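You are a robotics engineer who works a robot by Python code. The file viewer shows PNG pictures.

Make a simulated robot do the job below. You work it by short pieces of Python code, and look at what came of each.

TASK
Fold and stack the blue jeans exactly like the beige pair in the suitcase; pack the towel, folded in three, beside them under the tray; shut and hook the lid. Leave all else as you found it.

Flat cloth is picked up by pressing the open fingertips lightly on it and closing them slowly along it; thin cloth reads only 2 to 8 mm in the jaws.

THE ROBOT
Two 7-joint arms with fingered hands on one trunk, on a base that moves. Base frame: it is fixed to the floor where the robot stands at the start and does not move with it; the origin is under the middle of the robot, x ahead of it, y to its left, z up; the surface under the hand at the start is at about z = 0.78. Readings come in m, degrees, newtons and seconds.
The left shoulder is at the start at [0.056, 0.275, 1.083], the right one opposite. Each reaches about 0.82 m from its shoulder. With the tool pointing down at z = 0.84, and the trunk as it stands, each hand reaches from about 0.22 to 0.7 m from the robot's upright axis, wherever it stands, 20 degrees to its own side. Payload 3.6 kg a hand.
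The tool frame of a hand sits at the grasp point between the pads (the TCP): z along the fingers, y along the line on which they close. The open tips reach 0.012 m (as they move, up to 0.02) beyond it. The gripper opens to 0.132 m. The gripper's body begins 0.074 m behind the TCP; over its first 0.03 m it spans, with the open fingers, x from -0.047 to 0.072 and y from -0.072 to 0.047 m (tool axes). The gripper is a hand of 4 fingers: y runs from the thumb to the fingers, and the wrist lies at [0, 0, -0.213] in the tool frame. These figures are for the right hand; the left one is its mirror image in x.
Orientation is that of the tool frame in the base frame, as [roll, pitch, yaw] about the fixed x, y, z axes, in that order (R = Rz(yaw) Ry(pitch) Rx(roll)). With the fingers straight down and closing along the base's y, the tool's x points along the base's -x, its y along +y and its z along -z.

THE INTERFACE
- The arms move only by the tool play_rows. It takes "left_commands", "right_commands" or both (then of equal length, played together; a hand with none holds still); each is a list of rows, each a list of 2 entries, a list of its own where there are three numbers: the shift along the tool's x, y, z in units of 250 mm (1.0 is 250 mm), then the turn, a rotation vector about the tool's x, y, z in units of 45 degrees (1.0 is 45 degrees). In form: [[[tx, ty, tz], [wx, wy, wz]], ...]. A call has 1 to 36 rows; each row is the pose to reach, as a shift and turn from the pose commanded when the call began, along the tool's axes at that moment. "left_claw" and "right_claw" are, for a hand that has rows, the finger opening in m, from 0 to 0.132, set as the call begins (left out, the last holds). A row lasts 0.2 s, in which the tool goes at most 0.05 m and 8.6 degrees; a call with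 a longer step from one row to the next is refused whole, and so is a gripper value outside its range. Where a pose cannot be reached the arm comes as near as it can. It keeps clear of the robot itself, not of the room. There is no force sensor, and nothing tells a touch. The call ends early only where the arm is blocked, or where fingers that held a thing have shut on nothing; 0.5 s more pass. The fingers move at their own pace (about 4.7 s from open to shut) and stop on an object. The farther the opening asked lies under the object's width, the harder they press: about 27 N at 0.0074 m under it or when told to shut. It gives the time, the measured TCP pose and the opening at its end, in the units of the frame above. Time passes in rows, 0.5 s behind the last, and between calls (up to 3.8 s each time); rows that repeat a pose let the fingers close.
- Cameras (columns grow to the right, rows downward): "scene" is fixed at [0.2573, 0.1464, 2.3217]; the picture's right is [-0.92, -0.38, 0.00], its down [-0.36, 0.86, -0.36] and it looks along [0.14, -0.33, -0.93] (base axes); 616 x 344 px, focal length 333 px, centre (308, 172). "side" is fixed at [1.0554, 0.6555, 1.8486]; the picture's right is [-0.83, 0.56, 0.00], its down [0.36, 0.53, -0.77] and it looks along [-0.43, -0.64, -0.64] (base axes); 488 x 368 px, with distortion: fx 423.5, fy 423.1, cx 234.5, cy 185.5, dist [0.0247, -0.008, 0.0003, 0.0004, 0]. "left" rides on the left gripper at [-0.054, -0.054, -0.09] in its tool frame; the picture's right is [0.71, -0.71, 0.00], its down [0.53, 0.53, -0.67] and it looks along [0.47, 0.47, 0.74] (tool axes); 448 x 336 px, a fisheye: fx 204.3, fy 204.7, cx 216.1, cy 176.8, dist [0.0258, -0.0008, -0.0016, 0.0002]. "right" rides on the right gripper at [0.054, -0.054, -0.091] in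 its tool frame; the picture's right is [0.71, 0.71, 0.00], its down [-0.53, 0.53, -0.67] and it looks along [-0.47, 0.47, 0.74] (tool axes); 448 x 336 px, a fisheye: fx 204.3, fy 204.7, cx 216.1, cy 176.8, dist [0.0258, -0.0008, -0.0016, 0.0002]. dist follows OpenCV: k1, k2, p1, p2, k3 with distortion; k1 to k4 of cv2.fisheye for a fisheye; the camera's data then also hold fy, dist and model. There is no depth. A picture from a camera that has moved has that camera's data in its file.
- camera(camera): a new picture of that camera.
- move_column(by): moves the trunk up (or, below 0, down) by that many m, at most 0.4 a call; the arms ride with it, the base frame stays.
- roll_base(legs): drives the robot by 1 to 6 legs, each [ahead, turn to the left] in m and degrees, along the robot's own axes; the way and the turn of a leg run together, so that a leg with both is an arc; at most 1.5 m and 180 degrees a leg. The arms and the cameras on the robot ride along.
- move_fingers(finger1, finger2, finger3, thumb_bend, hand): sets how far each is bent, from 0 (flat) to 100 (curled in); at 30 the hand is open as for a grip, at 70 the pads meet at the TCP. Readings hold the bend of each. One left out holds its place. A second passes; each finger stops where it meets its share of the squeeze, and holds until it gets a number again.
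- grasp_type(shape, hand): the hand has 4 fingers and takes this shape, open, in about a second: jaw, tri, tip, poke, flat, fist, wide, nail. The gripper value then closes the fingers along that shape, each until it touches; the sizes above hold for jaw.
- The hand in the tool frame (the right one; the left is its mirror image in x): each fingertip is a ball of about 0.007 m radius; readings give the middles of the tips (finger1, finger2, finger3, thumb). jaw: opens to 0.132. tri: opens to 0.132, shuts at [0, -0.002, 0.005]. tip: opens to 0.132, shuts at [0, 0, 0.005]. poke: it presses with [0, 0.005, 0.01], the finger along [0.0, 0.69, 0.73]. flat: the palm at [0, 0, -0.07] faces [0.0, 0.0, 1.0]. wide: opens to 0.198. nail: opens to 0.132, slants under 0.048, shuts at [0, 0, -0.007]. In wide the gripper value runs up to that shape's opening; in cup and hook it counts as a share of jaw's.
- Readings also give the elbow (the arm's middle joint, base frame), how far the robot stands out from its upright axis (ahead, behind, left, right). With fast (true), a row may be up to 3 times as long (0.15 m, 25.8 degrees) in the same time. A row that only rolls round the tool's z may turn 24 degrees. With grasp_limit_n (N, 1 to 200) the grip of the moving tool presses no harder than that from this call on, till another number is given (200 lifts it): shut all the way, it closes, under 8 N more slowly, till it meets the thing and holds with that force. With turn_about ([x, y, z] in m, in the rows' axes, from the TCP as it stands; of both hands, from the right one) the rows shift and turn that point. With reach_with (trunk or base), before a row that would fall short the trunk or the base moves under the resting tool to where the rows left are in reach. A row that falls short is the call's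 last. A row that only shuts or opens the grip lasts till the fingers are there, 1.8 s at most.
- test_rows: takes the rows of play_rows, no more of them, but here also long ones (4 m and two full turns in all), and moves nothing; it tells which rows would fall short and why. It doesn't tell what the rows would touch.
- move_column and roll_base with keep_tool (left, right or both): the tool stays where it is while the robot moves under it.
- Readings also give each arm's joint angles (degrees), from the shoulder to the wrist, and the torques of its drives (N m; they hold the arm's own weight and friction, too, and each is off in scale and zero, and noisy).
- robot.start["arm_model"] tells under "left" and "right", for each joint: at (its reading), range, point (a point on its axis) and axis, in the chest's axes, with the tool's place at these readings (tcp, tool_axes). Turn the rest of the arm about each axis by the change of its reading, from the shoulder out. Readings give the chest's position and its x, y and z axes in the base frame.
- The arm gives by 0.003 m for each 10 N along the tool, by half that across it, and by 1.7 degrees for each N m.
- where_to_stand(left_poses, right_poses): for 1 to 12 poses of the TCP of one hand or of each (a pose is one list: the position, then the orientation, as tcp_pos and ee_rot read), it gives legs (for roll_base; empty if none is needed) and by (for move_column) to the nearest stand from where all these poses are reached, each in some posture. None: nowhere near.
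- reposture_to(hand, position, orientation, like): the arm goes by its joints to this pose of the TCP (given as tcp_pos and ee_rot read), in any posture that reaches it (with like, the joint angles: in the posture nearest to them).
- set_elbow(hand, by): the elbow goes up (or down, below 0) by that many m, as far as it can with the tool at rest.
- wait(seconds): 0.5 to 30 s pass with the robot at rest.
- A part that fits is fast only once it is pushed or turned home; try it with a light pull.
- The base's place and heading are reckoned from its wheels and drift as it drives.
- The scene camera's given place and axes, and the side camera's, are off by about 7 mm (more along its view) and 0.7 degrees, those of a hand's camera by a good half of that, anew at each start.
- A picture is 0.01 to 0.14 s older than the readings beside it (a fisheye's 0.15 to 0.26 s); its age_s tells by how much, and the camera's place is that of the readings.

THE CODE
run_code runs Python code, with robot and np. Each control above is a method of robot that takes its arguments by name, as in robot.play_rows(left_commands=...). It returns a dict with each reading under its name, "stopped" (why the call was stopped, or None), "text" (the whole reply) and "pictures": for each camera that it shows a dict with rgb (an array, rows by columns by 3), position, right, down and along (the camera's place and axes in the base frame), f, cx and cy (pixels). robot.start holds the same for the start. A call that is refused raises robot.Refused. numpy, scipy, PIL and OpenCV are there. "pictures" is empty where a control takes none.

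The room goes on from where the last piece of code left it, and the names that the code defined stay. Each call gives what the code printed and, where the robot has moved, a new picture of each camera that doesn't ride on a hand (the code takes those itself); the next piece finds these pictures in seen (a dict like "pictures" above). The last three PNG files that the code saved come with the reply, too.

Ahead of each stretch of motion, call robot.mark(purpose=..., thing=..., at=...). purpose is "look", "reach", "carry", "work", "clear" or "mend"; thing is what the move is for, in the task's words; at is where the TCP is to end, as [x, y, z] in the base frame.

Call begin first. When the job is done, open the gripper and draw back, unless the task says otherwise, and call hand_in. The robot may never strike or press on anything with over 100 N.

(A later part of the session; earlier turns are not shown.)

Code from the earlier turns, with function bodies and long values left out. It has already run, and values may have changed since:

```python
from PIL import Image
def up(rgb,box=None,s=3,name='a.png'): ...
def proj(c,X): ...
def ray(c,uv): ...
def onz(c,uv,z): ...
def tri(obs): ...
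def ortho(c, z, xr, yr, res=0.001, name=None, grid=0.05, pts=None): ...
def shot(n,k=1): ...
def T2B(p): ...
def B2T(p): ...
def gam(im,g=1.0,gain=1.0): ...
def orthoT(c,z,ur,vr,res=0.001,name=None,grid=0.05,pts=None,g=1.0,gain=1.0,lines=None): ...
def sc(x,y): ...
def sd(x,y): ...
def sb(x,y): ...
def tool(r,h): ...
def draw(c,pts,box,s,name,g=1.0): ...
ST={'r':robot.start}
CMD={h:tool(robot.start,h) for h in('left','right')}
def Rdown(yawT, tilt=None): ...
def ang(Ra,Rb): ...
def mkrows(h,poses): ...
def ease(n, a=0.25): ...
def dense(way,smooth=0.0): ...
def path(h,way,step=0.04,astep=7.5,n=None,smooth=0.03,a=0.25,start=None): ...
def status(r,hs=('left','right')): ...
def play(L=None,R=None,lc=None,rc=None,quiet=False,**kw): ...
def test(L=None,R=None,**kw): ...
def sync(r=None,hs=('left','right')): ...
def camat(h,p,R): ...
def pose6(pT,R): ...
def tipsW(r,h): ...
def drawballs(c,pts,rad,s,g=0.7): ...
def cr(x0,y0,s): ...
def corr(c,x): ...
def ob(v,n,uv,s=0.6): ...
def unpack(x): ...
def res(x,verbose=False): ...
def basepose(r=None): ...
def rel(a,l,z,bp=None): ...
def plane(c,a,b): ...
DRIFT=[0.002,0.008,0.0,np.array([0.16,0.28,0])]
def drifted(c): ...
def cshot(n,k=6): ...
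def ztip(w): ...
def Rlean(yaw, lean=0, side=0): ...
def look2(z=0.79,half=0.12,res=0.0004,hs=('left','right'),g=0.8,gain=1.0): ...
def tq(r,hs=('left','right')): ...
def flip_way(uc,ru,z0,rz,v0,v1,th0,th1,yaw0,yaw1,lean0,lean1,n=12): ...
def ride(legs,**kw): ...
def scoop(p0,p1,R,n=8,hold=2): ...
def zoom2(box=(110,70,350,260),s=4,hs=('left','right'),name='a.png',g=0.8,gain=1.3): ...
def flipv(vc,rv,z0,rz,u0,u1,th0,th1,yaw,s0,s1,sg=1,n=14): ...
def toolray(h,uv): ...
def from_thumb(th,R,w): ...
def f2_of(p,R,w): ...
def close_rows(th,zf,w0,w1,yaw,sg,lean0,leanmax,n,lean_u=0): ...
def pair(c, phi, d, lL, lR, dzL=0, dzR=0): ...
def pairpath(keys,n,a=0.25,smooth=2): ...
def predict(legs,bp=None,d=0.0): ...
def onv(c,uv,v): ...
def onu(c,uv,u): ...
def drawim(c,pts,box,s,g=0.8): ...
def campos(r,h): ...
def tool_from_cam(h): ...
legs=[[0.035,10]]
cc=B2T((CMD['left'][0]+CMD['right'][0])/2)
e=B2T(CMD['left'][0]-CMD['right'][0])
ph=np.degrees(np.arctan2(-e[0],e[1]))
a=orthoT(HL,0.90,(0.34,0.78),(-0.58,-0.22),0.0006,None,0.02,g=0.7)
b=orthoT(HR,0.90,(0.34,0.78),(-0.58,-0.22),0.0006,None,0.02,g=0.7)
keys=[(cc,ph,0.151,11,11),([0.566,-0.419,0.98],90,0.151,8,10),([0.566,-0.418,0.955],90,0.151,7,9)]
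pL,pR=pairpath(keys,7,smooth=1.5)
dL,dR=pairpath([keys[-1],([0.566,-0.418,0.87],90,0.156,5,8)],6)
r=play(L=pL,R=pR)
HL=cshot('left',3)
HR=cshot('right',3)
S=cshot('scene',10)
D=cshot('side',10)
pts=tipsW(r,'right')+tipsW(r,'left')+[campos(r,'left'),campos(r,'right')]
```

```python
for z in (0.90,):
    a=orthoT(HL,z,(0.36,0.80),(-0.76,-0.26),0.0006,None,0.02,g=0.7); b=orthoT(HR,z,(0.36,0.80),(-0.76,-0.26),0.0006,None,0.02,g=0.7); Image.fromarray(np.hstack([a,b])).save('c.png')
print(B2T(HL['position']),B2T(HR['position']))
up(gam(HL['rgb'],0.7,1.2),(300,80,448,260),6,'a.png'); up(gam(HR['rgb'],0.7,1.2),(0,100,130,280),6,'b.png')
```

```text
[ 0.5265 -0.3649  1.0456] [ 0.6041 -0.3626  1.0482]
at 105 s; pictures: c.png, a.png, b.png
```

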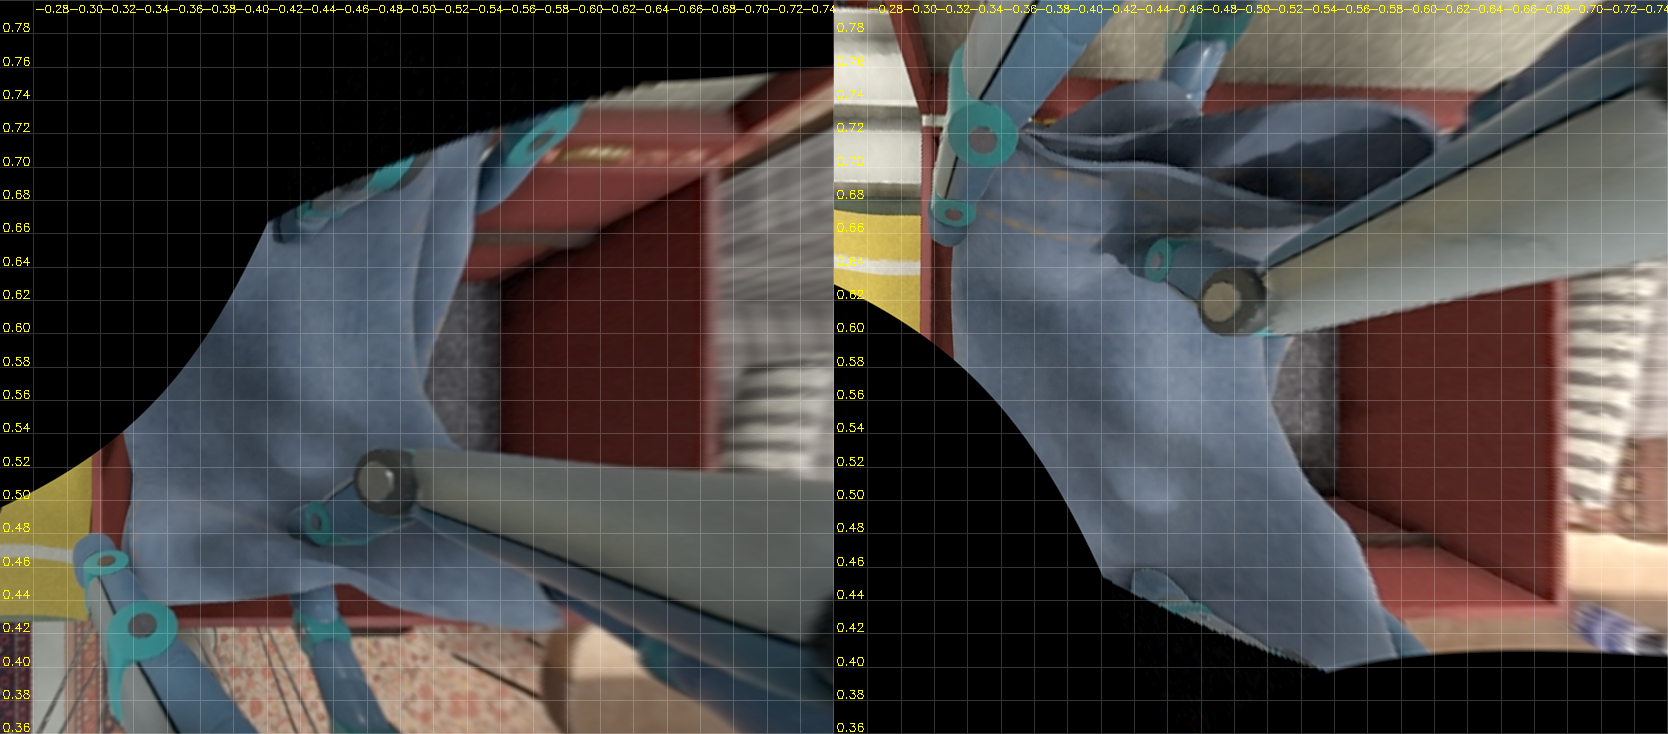

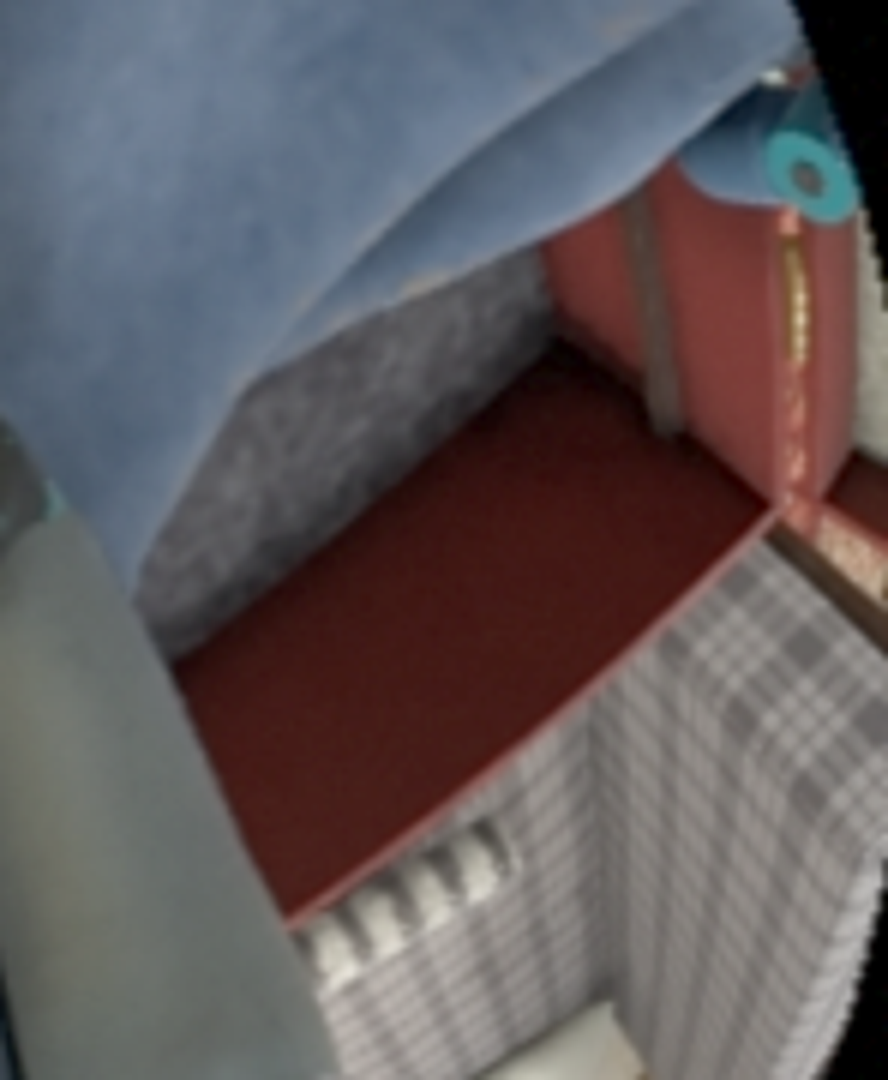

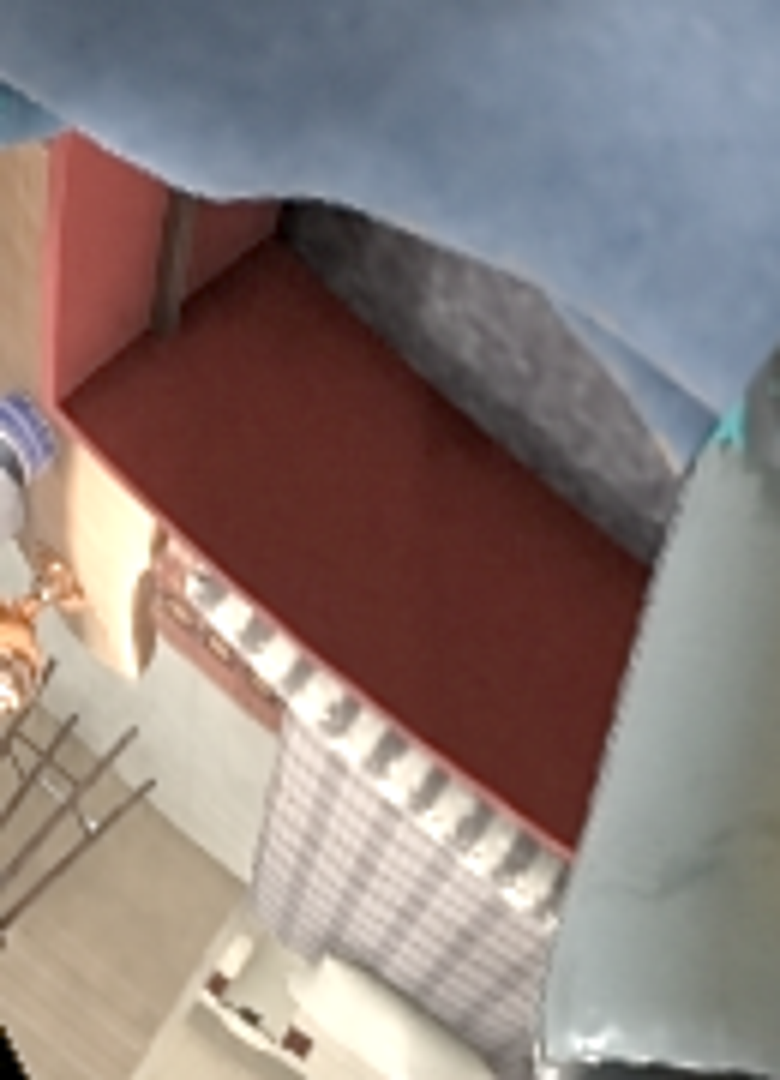

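```python
DRIFT[0]=0.022; DRIFT[1]=0.002
keys=[([0.566,-0.418,0.955],90,0.151,7,9),([0.565,-0.431,0.935],90,0.151,6.5,8.5),([0.565,-0.432,0.885],90,0.153,5,8),([0.565,-0.432,0.858],90,0.158,4,7)]
dL,dR=pairpath(keys,10,a=0.35,smooth=1)
t=test(L=dL,R=dR)
if 'every row is in reach' in t['text']:
    r=play(L=dL,R=dR); tq(r)
    shot('left',4); shot('right',4); HL=cshot('left',3); HR=cshot('right',3); up(gam(np.hstack([HL['rgb'],HR['rgb']]),0.7,1.2),None,2,'a.png')
    S=cshot('scene',10); D=cshot('side',10)
    pts=tipsW(r,'right')+tipsW(r,'left')+[campos(r,'left'),campos(r,'right')]
    Image.fromarray(drawim(S,pts,(285,70,415,200),8,0.7)).save('b.png'); Image.fromarray(drawim(D,pts,(150,60,280,190),8,0.7)).save('c.png')
```

```text
every row is in reach
left fingertips at the last pose, as now bent (base frame): [[0.324, -0.503, 0.854], [0.285, -0.575, 0.852], [0.267, -0.65, 0.853], [0.302, -0.582, 0.851]]
right fingertips at the last pose, as now bent (base frame): [[0.471, -0.567, 0.853], [0.45, -0.641, 0.855], [0.415, -0.707, 0.853], [0.432, -0.634, 0.854]]
left T [ 0.4857 -0.4312  0.8566] err [-0.3  0.8 -1.4] rot err 0.3 w 0.0083 elbT [ 0.5   -0.154  1.146] q [107.1, 18.6, -88.2, 100.6, -83.7, 73.7, 103.0]
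right T [ 0.6457 -0.4311  0.8579] err [ 1.7  0.9 -0.1] rot err 0.2 w 0.0159 elbT [ 0.501 -0.665  1.089] q [94.1, 25.2, -79.3, 67.7, -79.6, 88.7, -120.3]
t 107.2 stopped None base [-0.0096, -0.3978, -22.7] chest [0.0047, -0.4057, 1.066]
left tq [17.22, 3.34, 6.12, 1.01, 0.15, 0.16, 0.25] tips [[-0.082, 0.0002, 0.002], [0.0, 0.0099, 0.0037], [0.0762, 0.0002, 0.0028], [0.0006, -0.0084, 0.0052]] bend [20.0, 70.0, 27.0, 69.0]
right tq [16.0, 5.07, 4.98, -0.67, -0.27, -0.33, 0.03] tips [[0.0761, 0.0002, 0.0043], [0.0003, 0.0078, 0.0011], [-0.0747, -0.0007, 0.0037], [-0.0006, -0.0105, 0.0043]] bend [27.0, 71.0, 27.0, 66.0]
at 107 s; pictures: scene, side, a.png, b.png, c.png
```

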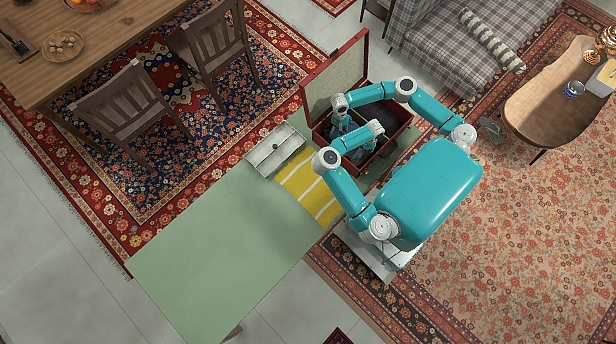

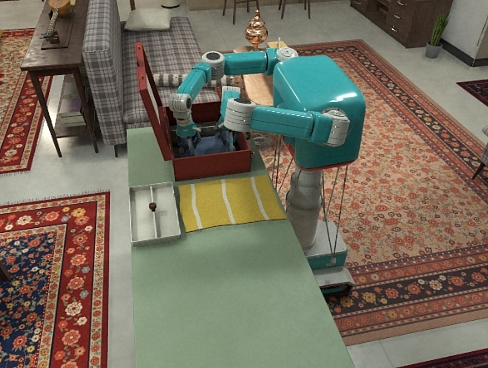

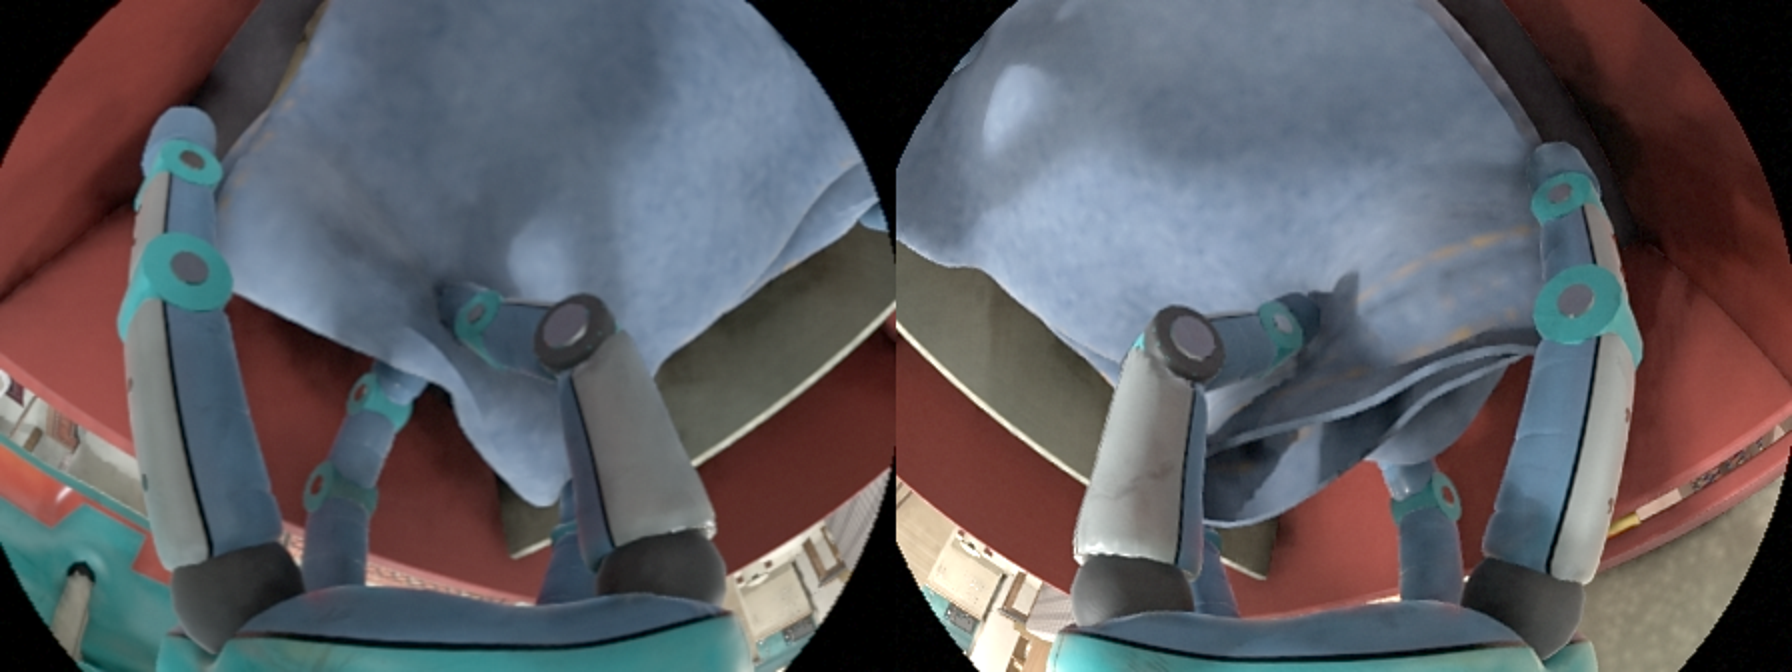

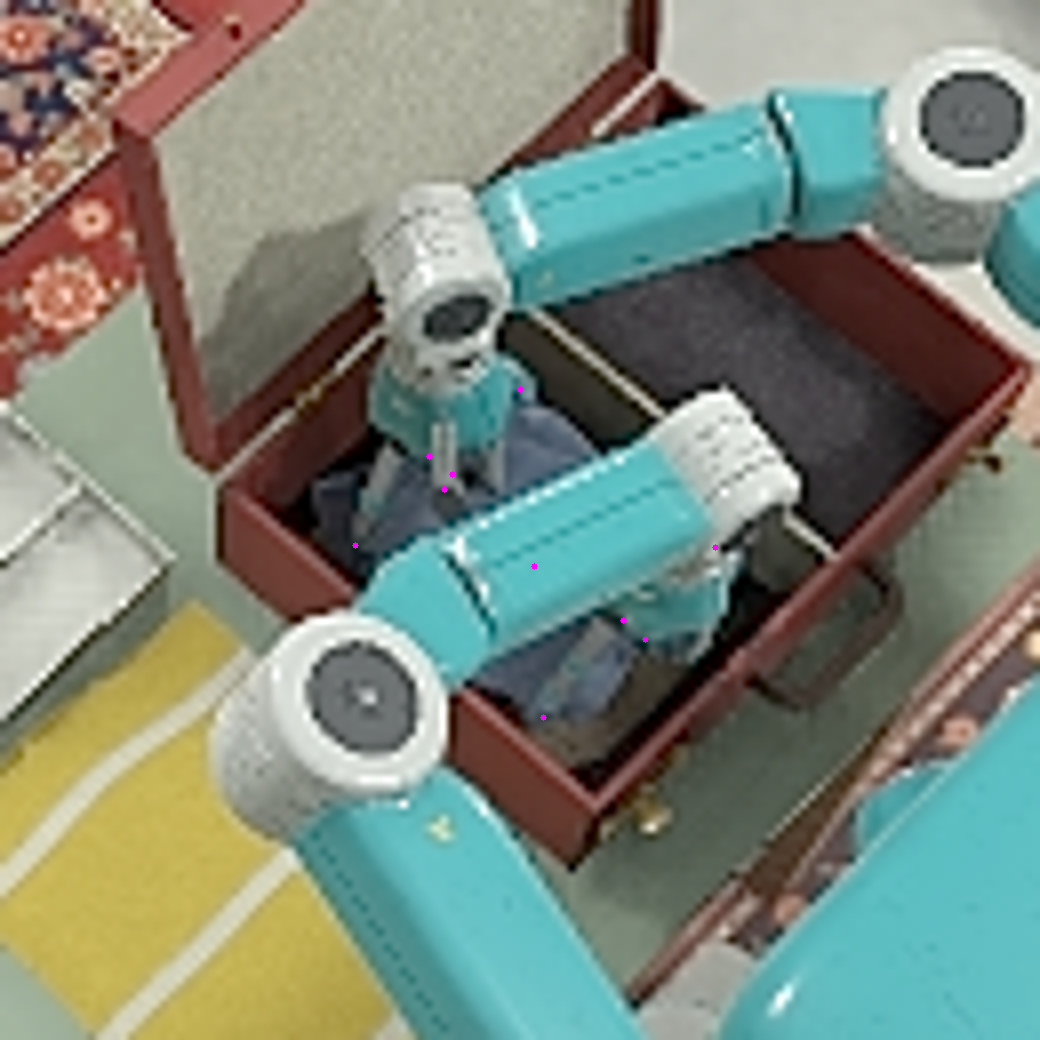

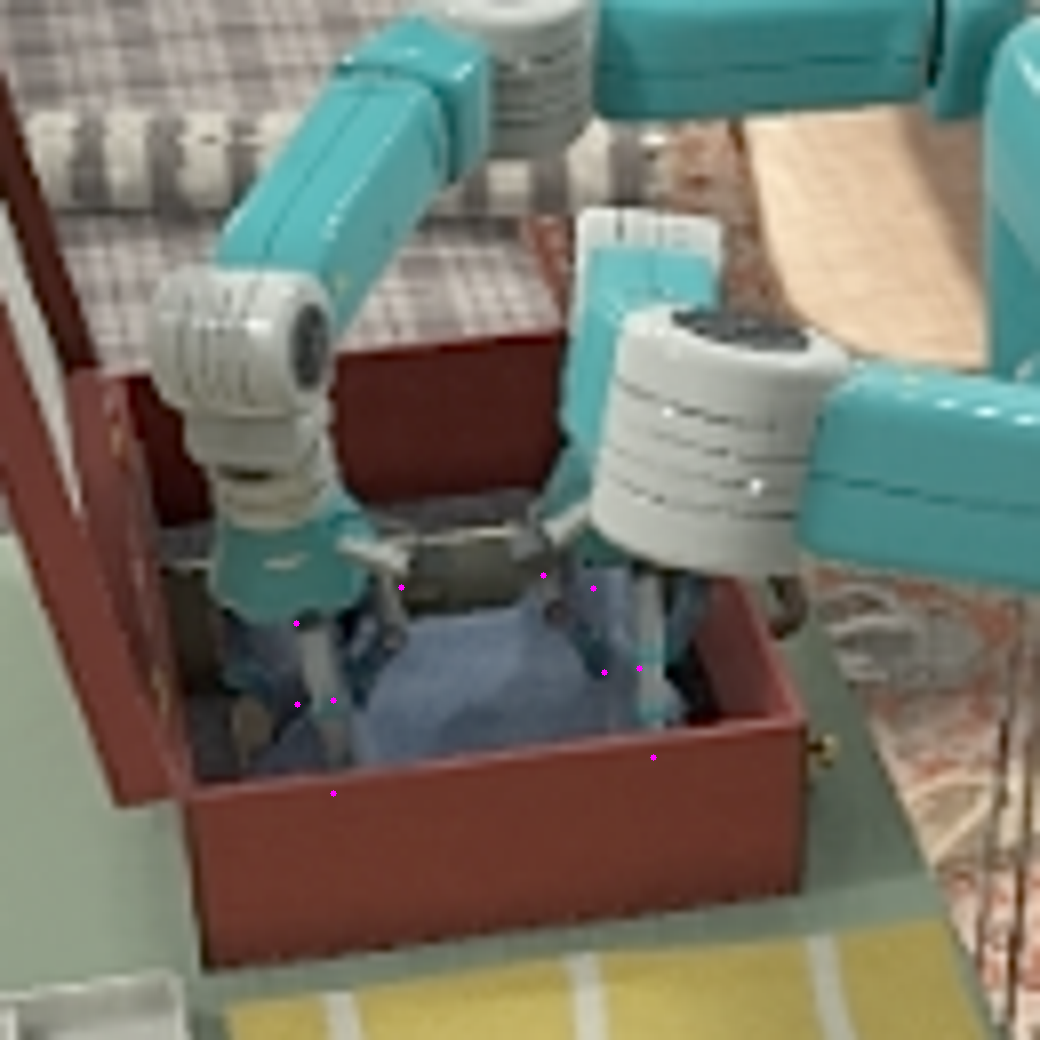

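```python
robot.mark(purpose='clear',thing='folded blue jeans',at=T2B([0.565,-0.43,0.97]).tolist())
K=[(0.858,0.157,4,7),(0.858,0.154,3.5,6.5),(0.859,0.151,3,6),(0.860,0.149,2.5,5.5),(0.862,0.148,2,5),(0.866,0.148,2,5),(0.873,0.151,2,5),(0.882,0.158,2,5),(0.895,0.168,2,5),(0.912,0.174,2,5),(0.935,0.176,2,4),(0.96,0.176,2,3),(0.975,0.176,2,3)]
pL=[];pR=[]
for z,d,a,b in K:
    l,rr=pair([0.566,-0.430,z],90,d,a,b); pL.append(l); pR.append(rr)
t=test(L=pL,R=pR)
if 'every row is in reach' in t['text']:
    r=play(L=pL,R=pR,lc=0.042,rc=0.05); tq(r)
    shot('left',4); shot('right',4); HL=cshot('left',3); HR=cshot('right',3); up(gam(np.hstack([HL['rgb'],HR['rgb']]),0.7,1.2),None,2,'a.png')
    D=cshot('side',10); up(gam(D['rgb'],0.7,1.2),(150,60,280,190),8,'b.png')
    a=orthoT(HL,0.835,(0.40,0.74),(-0.58,-0.28),0.0004,None,0.05,g=0.7); b=orthoT(HR,0.835,(0.40,0.74),(-0.58,-0.28),0.0004,None,0.05,g=0.7); Image.fromarray(np.hstack([a,b])).save('c.png')
```

```text
every row is in reach
left fingertips at the last pose, as now bent (base frame): [[0.318, -0.498, 0.971], [0.278, -0.57, 0.969], [0.26, -0.645, 0.97], [0.295, -0.577, 0.968]]
right fingertips at the last pose, as now bent (base frame): [[0.481, -0.569, 0.97], [0.46, -0.642, 0.972], [0.425, -0.709, 0.97], [0.443, -0.635, 0.97]]
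left T [ 0.4779 -0.4289  0.9733] err [-0.1  1.1 -1.7] rot err 0.3 w 0.043 elbT [ 0.485 -0.14   1.204] q [115.4, 24.2, -77.6, 98.7, -70.2, 83.7, 98.6]
right T [ 0.6565 -0.4289  0.9734] err [ 2.5  1.1 -1.6] rot err 0.2 w 0.05 elbT [ 0.494 -0.659  1.151] q [104.3, 27.5, -74.6, 65.1, -75.9, 96.9, -120.9]
t 110.3 stopped None base [-0.0096, -0.3978, -22.7] chest [0.0049, -0.4057, 1.066]
left tq [17.77, 5.09, 6.09, -0.55, 0.07, 0.33, 0.16] tips [[-0.0958, -0.0002, -0.0101], [0.0004, 0.0288, 0.0054], [0.0965, 0.0005, -0.0092], [-0.0005, -0.0285, 0.0046]] bend [4.0, 57.0, 6.0, 57.0]
right tq [16.35, 5.13, 4.82, -0.82, 0.02, 0.01, 0.05] tips [[0.0961, 0.0004, -0.0085], [-0.0001, 0.031, 0.0046], [-0.0955, -0.0002, -0.0104], [0.0001, -0.033, 0.0054]] bend [5.0, 55.0, 6.0, 54.0]
at 110 s; pictures: scene, side, a.png, b.png, c.png
```

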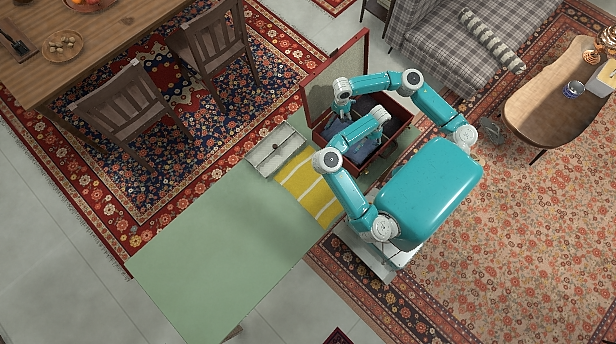

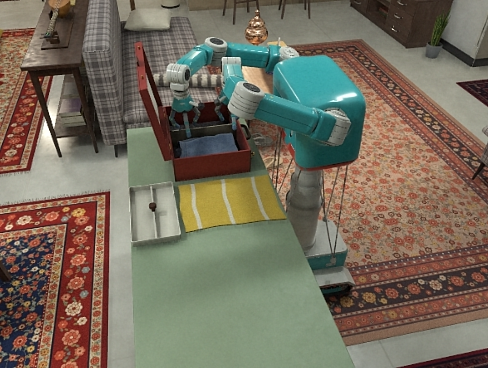

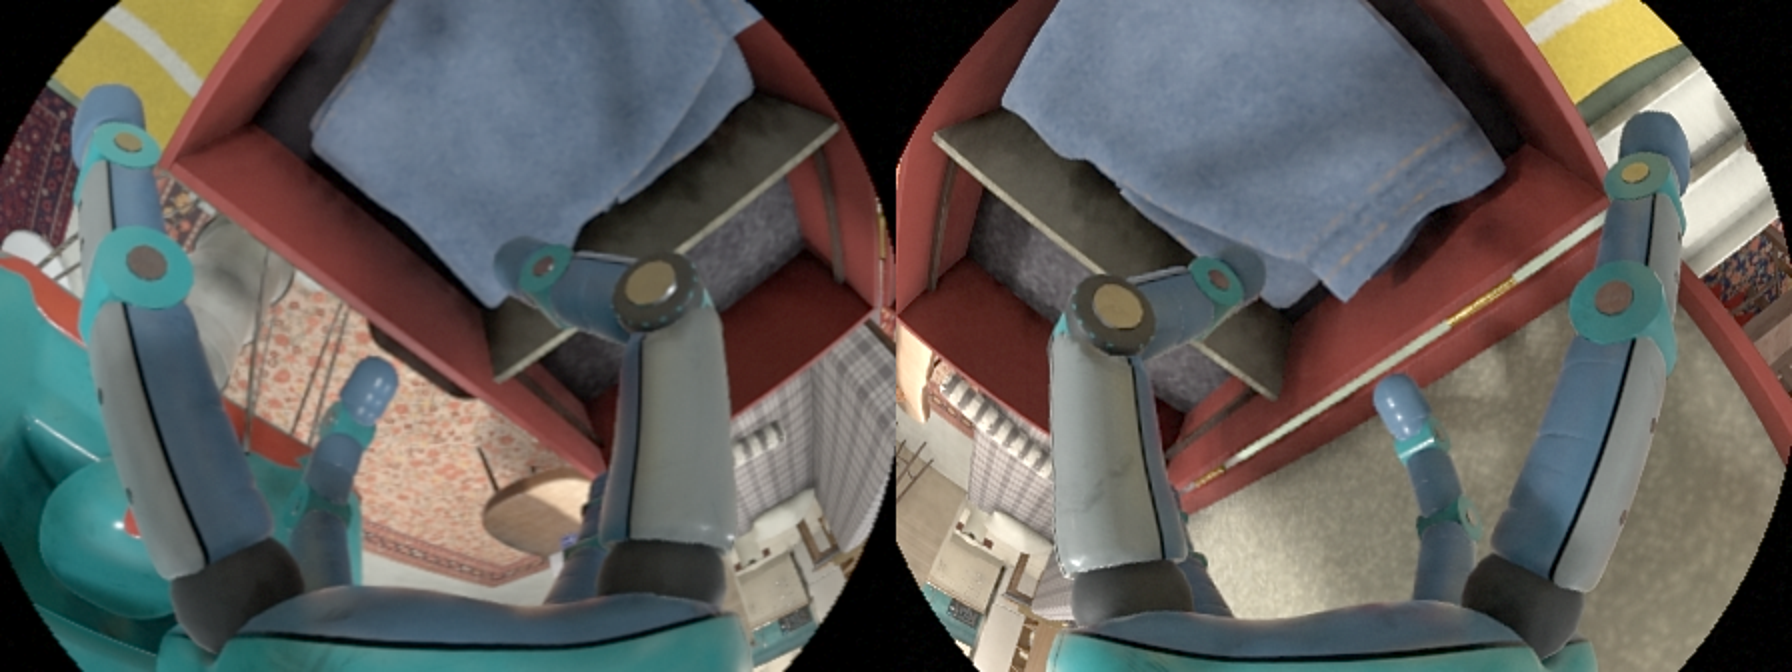

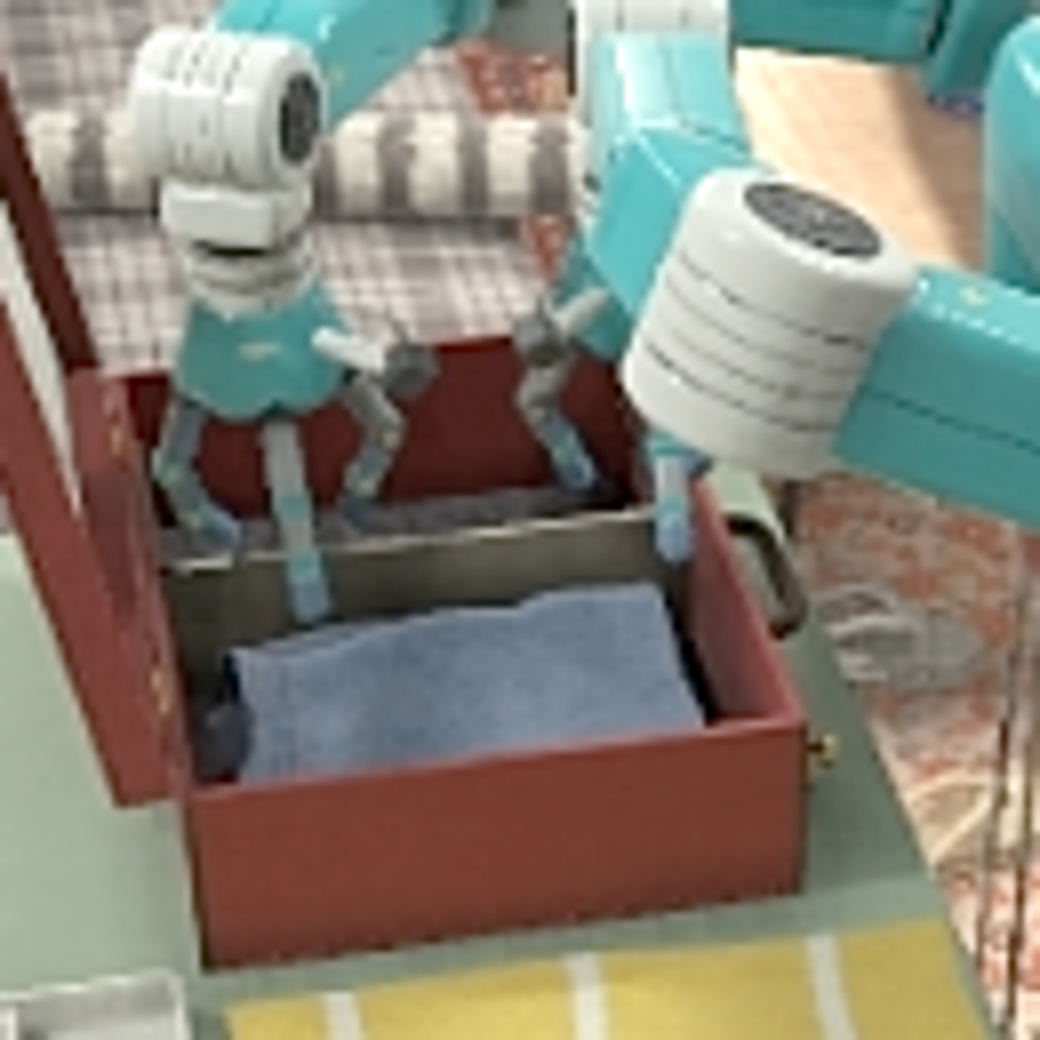

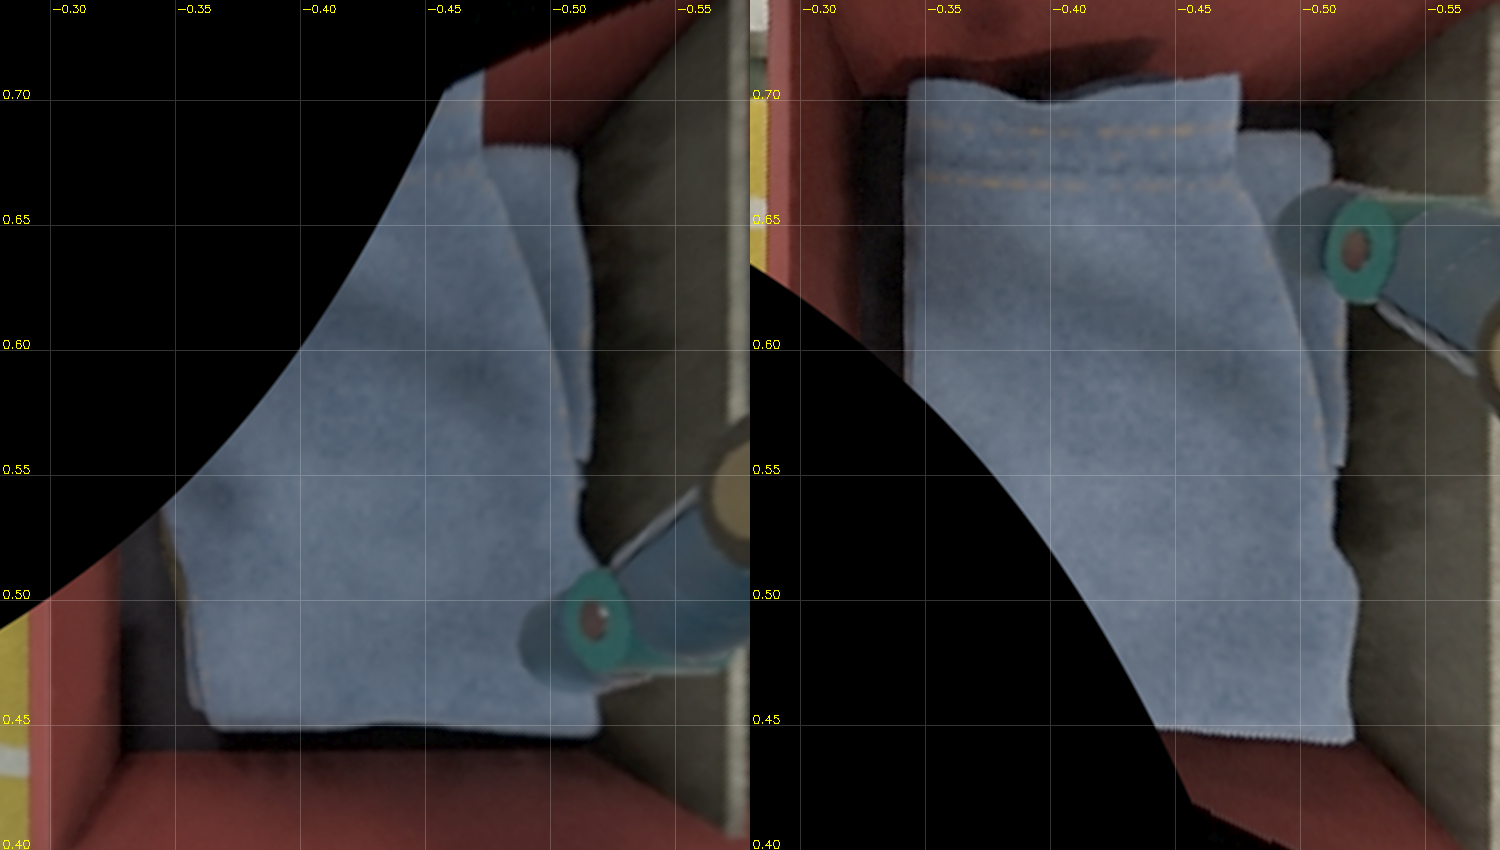

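```python
hb=basepose()[2]
pL=path('left',[(T2B([0.47,-0.33,0.975]),Rlean(60)),(T2B([0.52,-0.27,0.965]),Rlean(-10)),(rel(0.45,0.125,0.955),Rlean(-90+hb))],n=32,a=0.12)
pR=path('right',[(T2B([0.63,-0.49,0.97]),Rlean(270)),(rel(0.45,-0.125,0.955),Rlean(-90+hb))],n=32,a=0.12)
print(max(ang(a[1],b[1]) for a,b in zip(pL[:-1],pL[1:])))
# rows that only roll may turn 24 deg, but these also shift: keep to 8.4
pL=path('left',[(T2B([0.47,-0.33,0.975]),Rlean(60)),(T2B([0.52,-0.27,0.965]),Rlean(-10)),(rel(0.45,0.125,0.955),Rlean(-90+hb))],astep=8.3,a=0.1)
pR=path('right',[(T2B([0.63,-0.49,0.97]),Rlean(270)),(rel(0.45,-0.125,0.955),Rlean(-90+hb))],n=14)
print(len(pL)); t=test(L=pL,R=pR)
print(predict([[-0.2,-55],[-0.17,70]]),predict([[-0.2,-55],[-0.17,70],[0.3,-12]]))
```

```text
6.073803258996351
24
left hand would fall short: row 24 (row 24: joint 3, 7 at its end (1 is at the shoulder); short by 0.001 m and 40.0 degrees; another posture of the arm reaches the last pose; with reach_with the robot looks for a place from which the rows are in reach)
left fingertips at the last pose, as now bent (base frame): [[0.417, -0.543, 0.963], [0.48, -0.466, 0.948], [0.491, -0.366, 0.962], [0.428, -0.444, 0.948]]
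right fingertips at the last pose, as now bent (base frame): [[0.397, -0.598, 0.963], [0.389, -0.699, 0.949], [0.322, -0.775, 0.964], [0.33, -0.674, 0.949]]
[-0.181 -0.224 13.8  ] [ 0.116 -0.183  1.8  ]
at 110 s; pictures: scene, side
```

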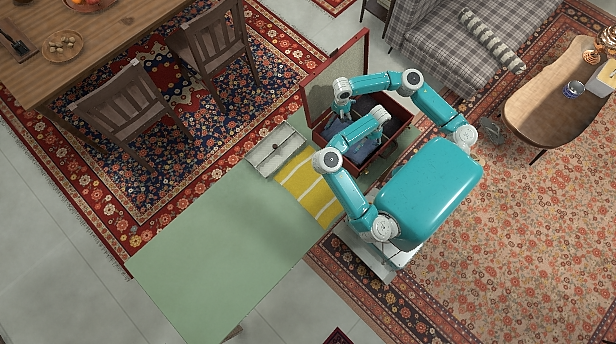

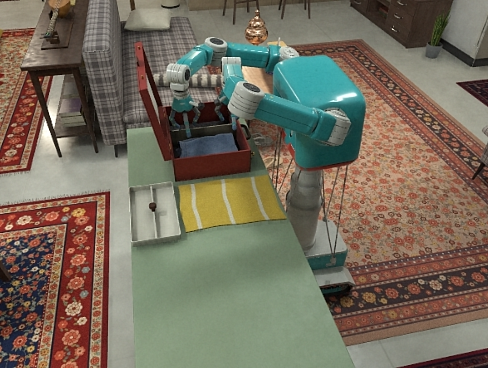

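```python
robot.mark(purpose='reach',thing='towel, far corners',at=T2B([0.70,-0.15,0.80]).tolist())
pL=path('left',[(T2B([0.50,-0.33,0.975]),Rlean(90)),(rel(0.45,0.115,0.955),Rlean(90+hb))],n=9)
pR=path('right',[(T2B([0.63,-0.47,0.97]),Rlean(270)),(rel(0.45,-0.115,0.955),Rlean(-90+hb))],n=9)
t=test(L=pL,R=pR)
if 'every row is in reach' in t['text']:
    r=play(L=pL,R=pR)
    for h in('left','right'):
        r=robot.grasp_type(shape='jaw',hand=h); print(h,r[h+'_bend'],r[h+'_width'],r['stopped'])
    ST['r']=r
    r=ride([[-0.2,-55],[-0.17,70]])
    print(predict([[0.3,-12]]))
```

```text
every row is in reach
left fingertips at the last pose, as now bent (base frame): [[0.487, -0.376, 0.963], [0.425, -0.453, 0.948], [0.413, -0.553, 0.962], [0.476, -0.475, 0.948]]
right fingertips at the last pose, as now bent (base frame): [[0.4, -0.589, 0.963], [0.393, -0.689, 0.949], [0.326, -0.766, 0.964], [0.334, -0.665, 0.949]]
left T [ 0.589  -0.2659  0.9532] err [-0.1  2.2 -1.8] rot err 0.1 w 0.043 elbT [0.481 0.002 1.17 ] q [103.1, 48.0, -79.6, 100.0, -74.2, 87.1, 72.7]
right T [ 0.5866 -0.4969  0.9542] err [ 2.3  1.2 -0.8] rot err 0.4 w 0.05 elbT [ 0.474 -0.763  1.154] q [99.7, 46.4, -74.6, 99.1, -77.0, 90.9, -106.0]
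t 112.6 stopped None base [-0.0096, -0.3978, -22.7] chest [0.0047, -0.4057, 1.0661]
left [29.0, 31.0, 29.0, 32.0] 0.1252 None
right [29.0, 31.0, 29.0, 32.0] 0.1288 None
left T [ 0.2271 -0.0302  0.9532] err [-1.8  4.6 -1.8] rot err 0.2 w 0.132 elbT [0.053 0.201 1.17 ] q [103.0, 48.1, -79.5, 100.3, -74.3, 87.1, 72.8]
right T [ 0.2852 -0.2537  0.9543] err [ 1.2  4.3 -0.7] rot err 0.3 w 0.132 elbT [ 0.246 -0.54   1.153] q [99.7, 46.3, -74.5, 99.2, -77.0, 91.0, -105.9]
t 120.9 stopped None base [-0.2611, -0.1707, -7.6] chest [-0.2447, -0.1732, 1.0661]
baseT [-0.1804 -0.2545 13.9   ]
[ 0.116 -0.213  1.9  ]
at 121 s; pictures: scene, side
```

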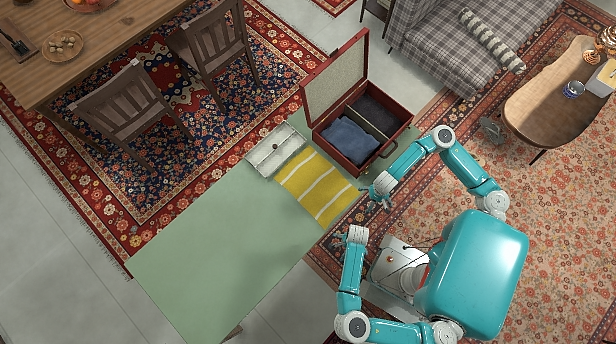

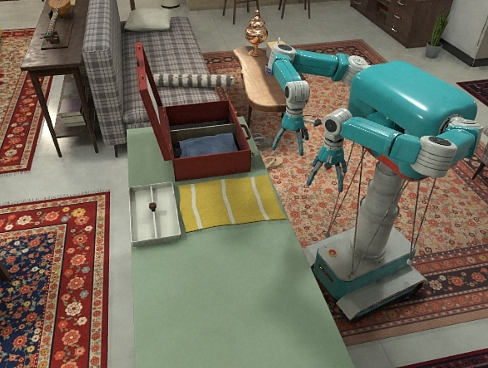

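```python
S2=cshot('scene',12); D2=cshot('side',12); shot('right',3); HR2=cshot('right',8); HL2=cshot('left',4)
for h in CMD: CMD[h]=tool_from_cam(h)
r=ST['r']; pts=tipsW(r,'right')+tipsW(r,'left')
up(gam(HR2['rgb'],0.7,1.1),None,3,'a.png')
Image.fromarray(np.hstack([drawim(S2,pts,(320,120,430,260),7,0.7),drawim(D2,pts,(255,85,365,225),7,0.7)])).save('b.png')
orthoT(S2,0.835,(0.34,0.78),(-0.8,-0.25),0.0005,'c.png',0.05,g=0.7,gain=1.2)
```

```text
at 121 s; pictures: a.png, b.png, c.png
```

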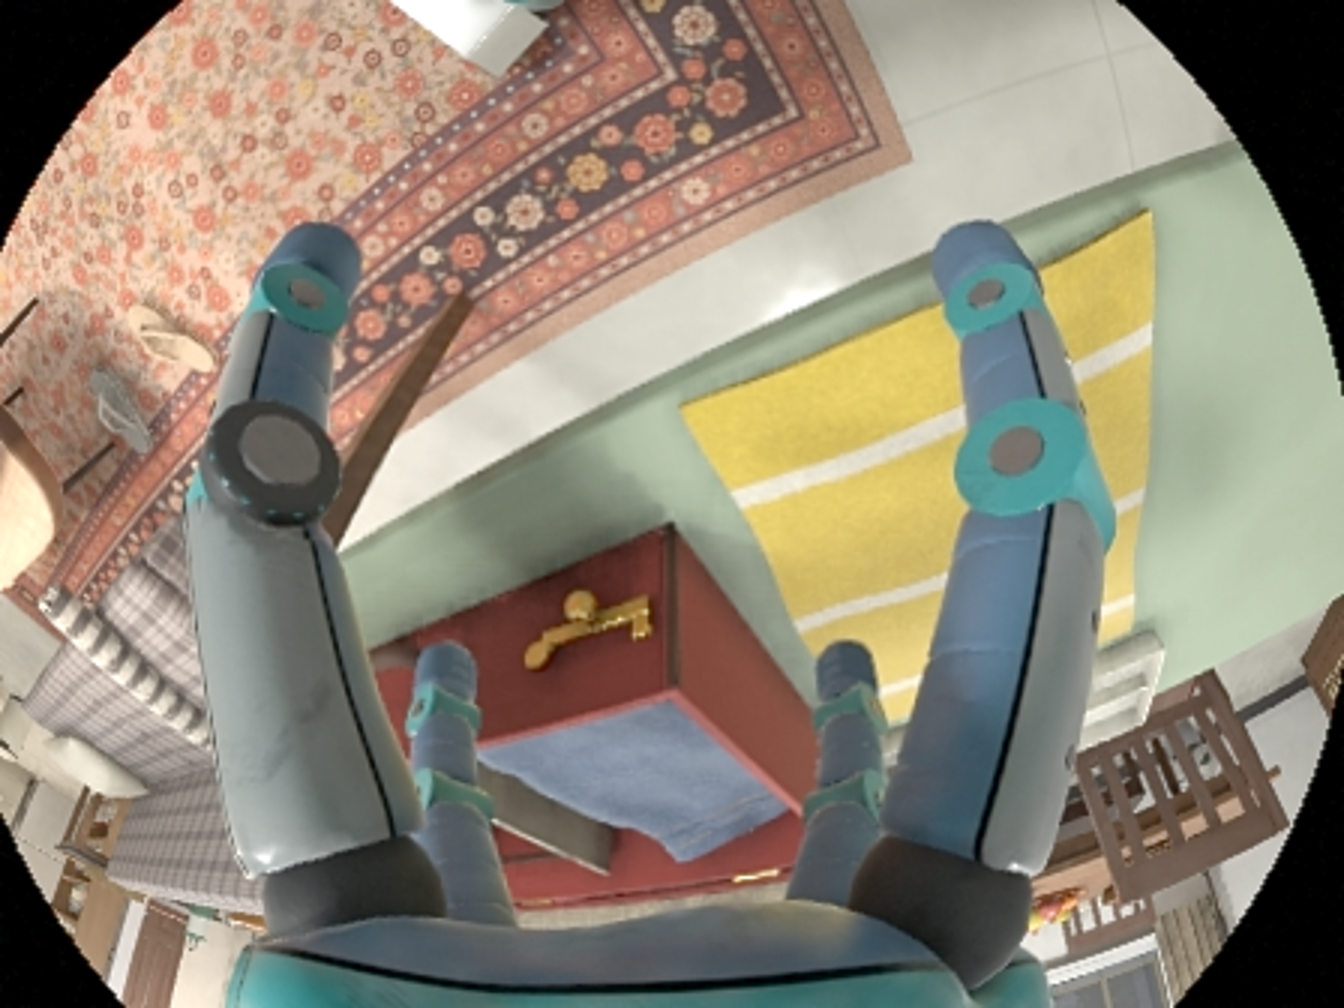

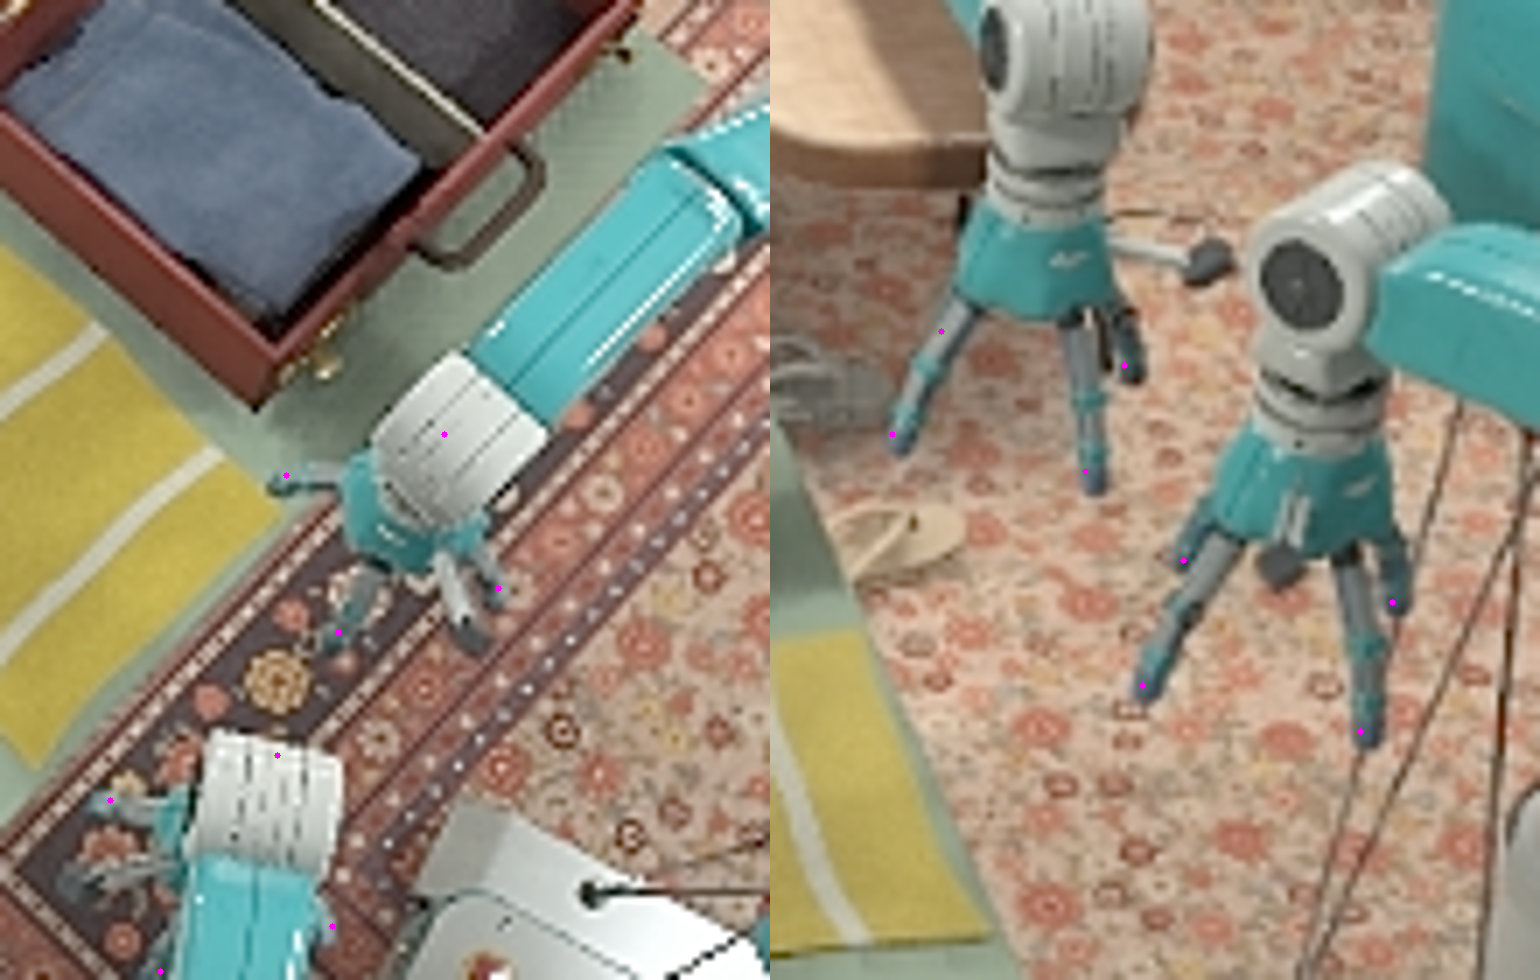

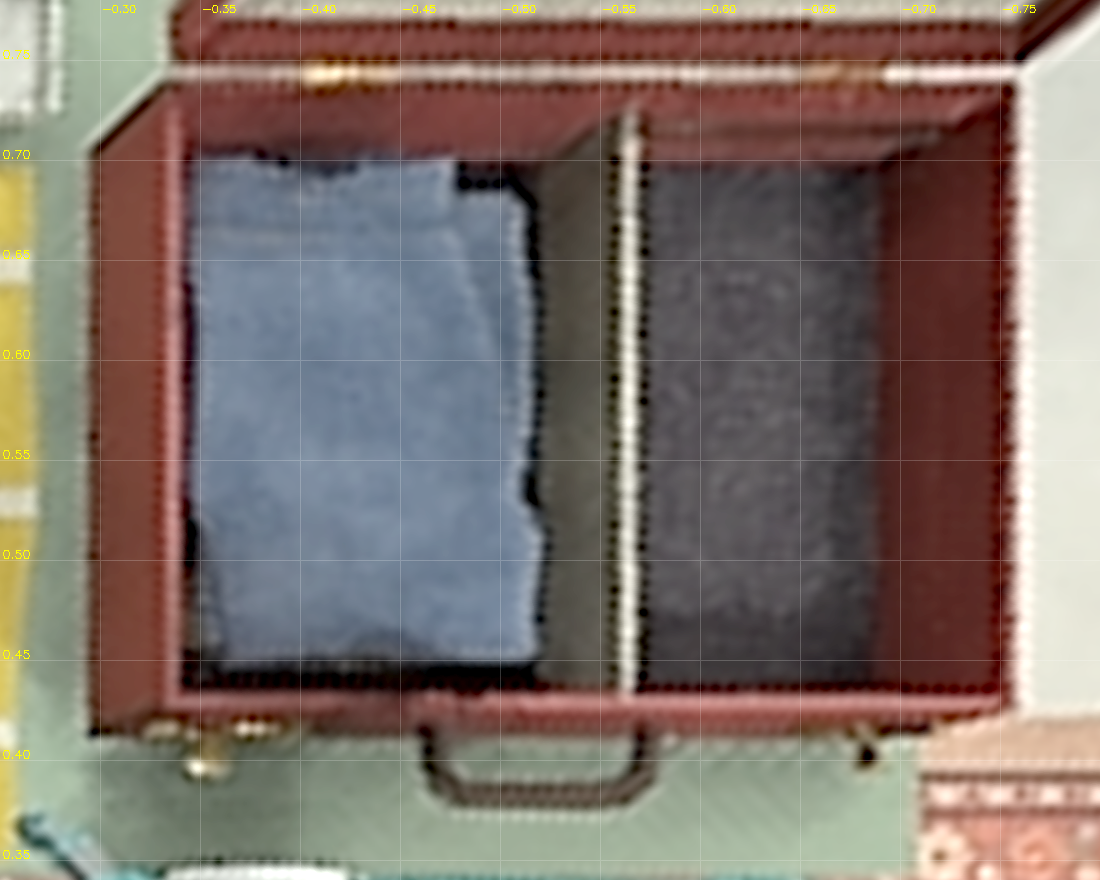

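```python
DRIFT[0]=0.022; DRIFT[1]=-0.005
legs=[[0.15,13],[0.172,-25]]; print(predict(legs))
r=ride(legs)
shot('left',4); shot('right',4)
for h in CMD: CMD[h]=tool_from_cam(h)
HL=cshot('left',4); HR=cshot('right',4); S=cshot('scene',8); D=cshot('side',8)
ims=[orthoT(c,0.787,(0.32,0.78),(-0.36,0.04),0.0008,None,0.05) for c in(HL,HR,D)]; Image.fromarray(np.hstack(ims)).save('a.png')
pts=tipsW(r,'right')+tipsW(r,'left')
Image.fromarray(np.hstack([drawim(S,pts,(250,110,360,250),7,0.7),drawim(D,pts,(160,110,270,250),7,0.7)])).save('b.png')
```

```text
[ 0.125 -0.16   1.9  ]
left T [ 0.5692 -0.0018  0.9528] err [ 1.5 -0.4 -0.5] rot err 0.4 w 0.132 elbT [0.443 0.259 1.17 ] q [103.0, 48.1, -79.5, 100.2, -74.3, 87.1, 72.8]
right T [ 0.583  -0.2324  0.9541] err [ 1.1 -1.4  0. ] rot err 0.4 w 0.132 elbT [ 0.488 -0.505  1.153] q [99.7, 46.3, -74.4, 99.1, -77.0, 91.0, -105.9]
t 124.2 stopped None base [0.0638, -0.1799, -18.5] chest [0.0805, -0.1839, 1.0661]
baseT [ 0.1253 -0.144   3.    ]
at 124 s; pictures: scene, side, a.png, b.png
```

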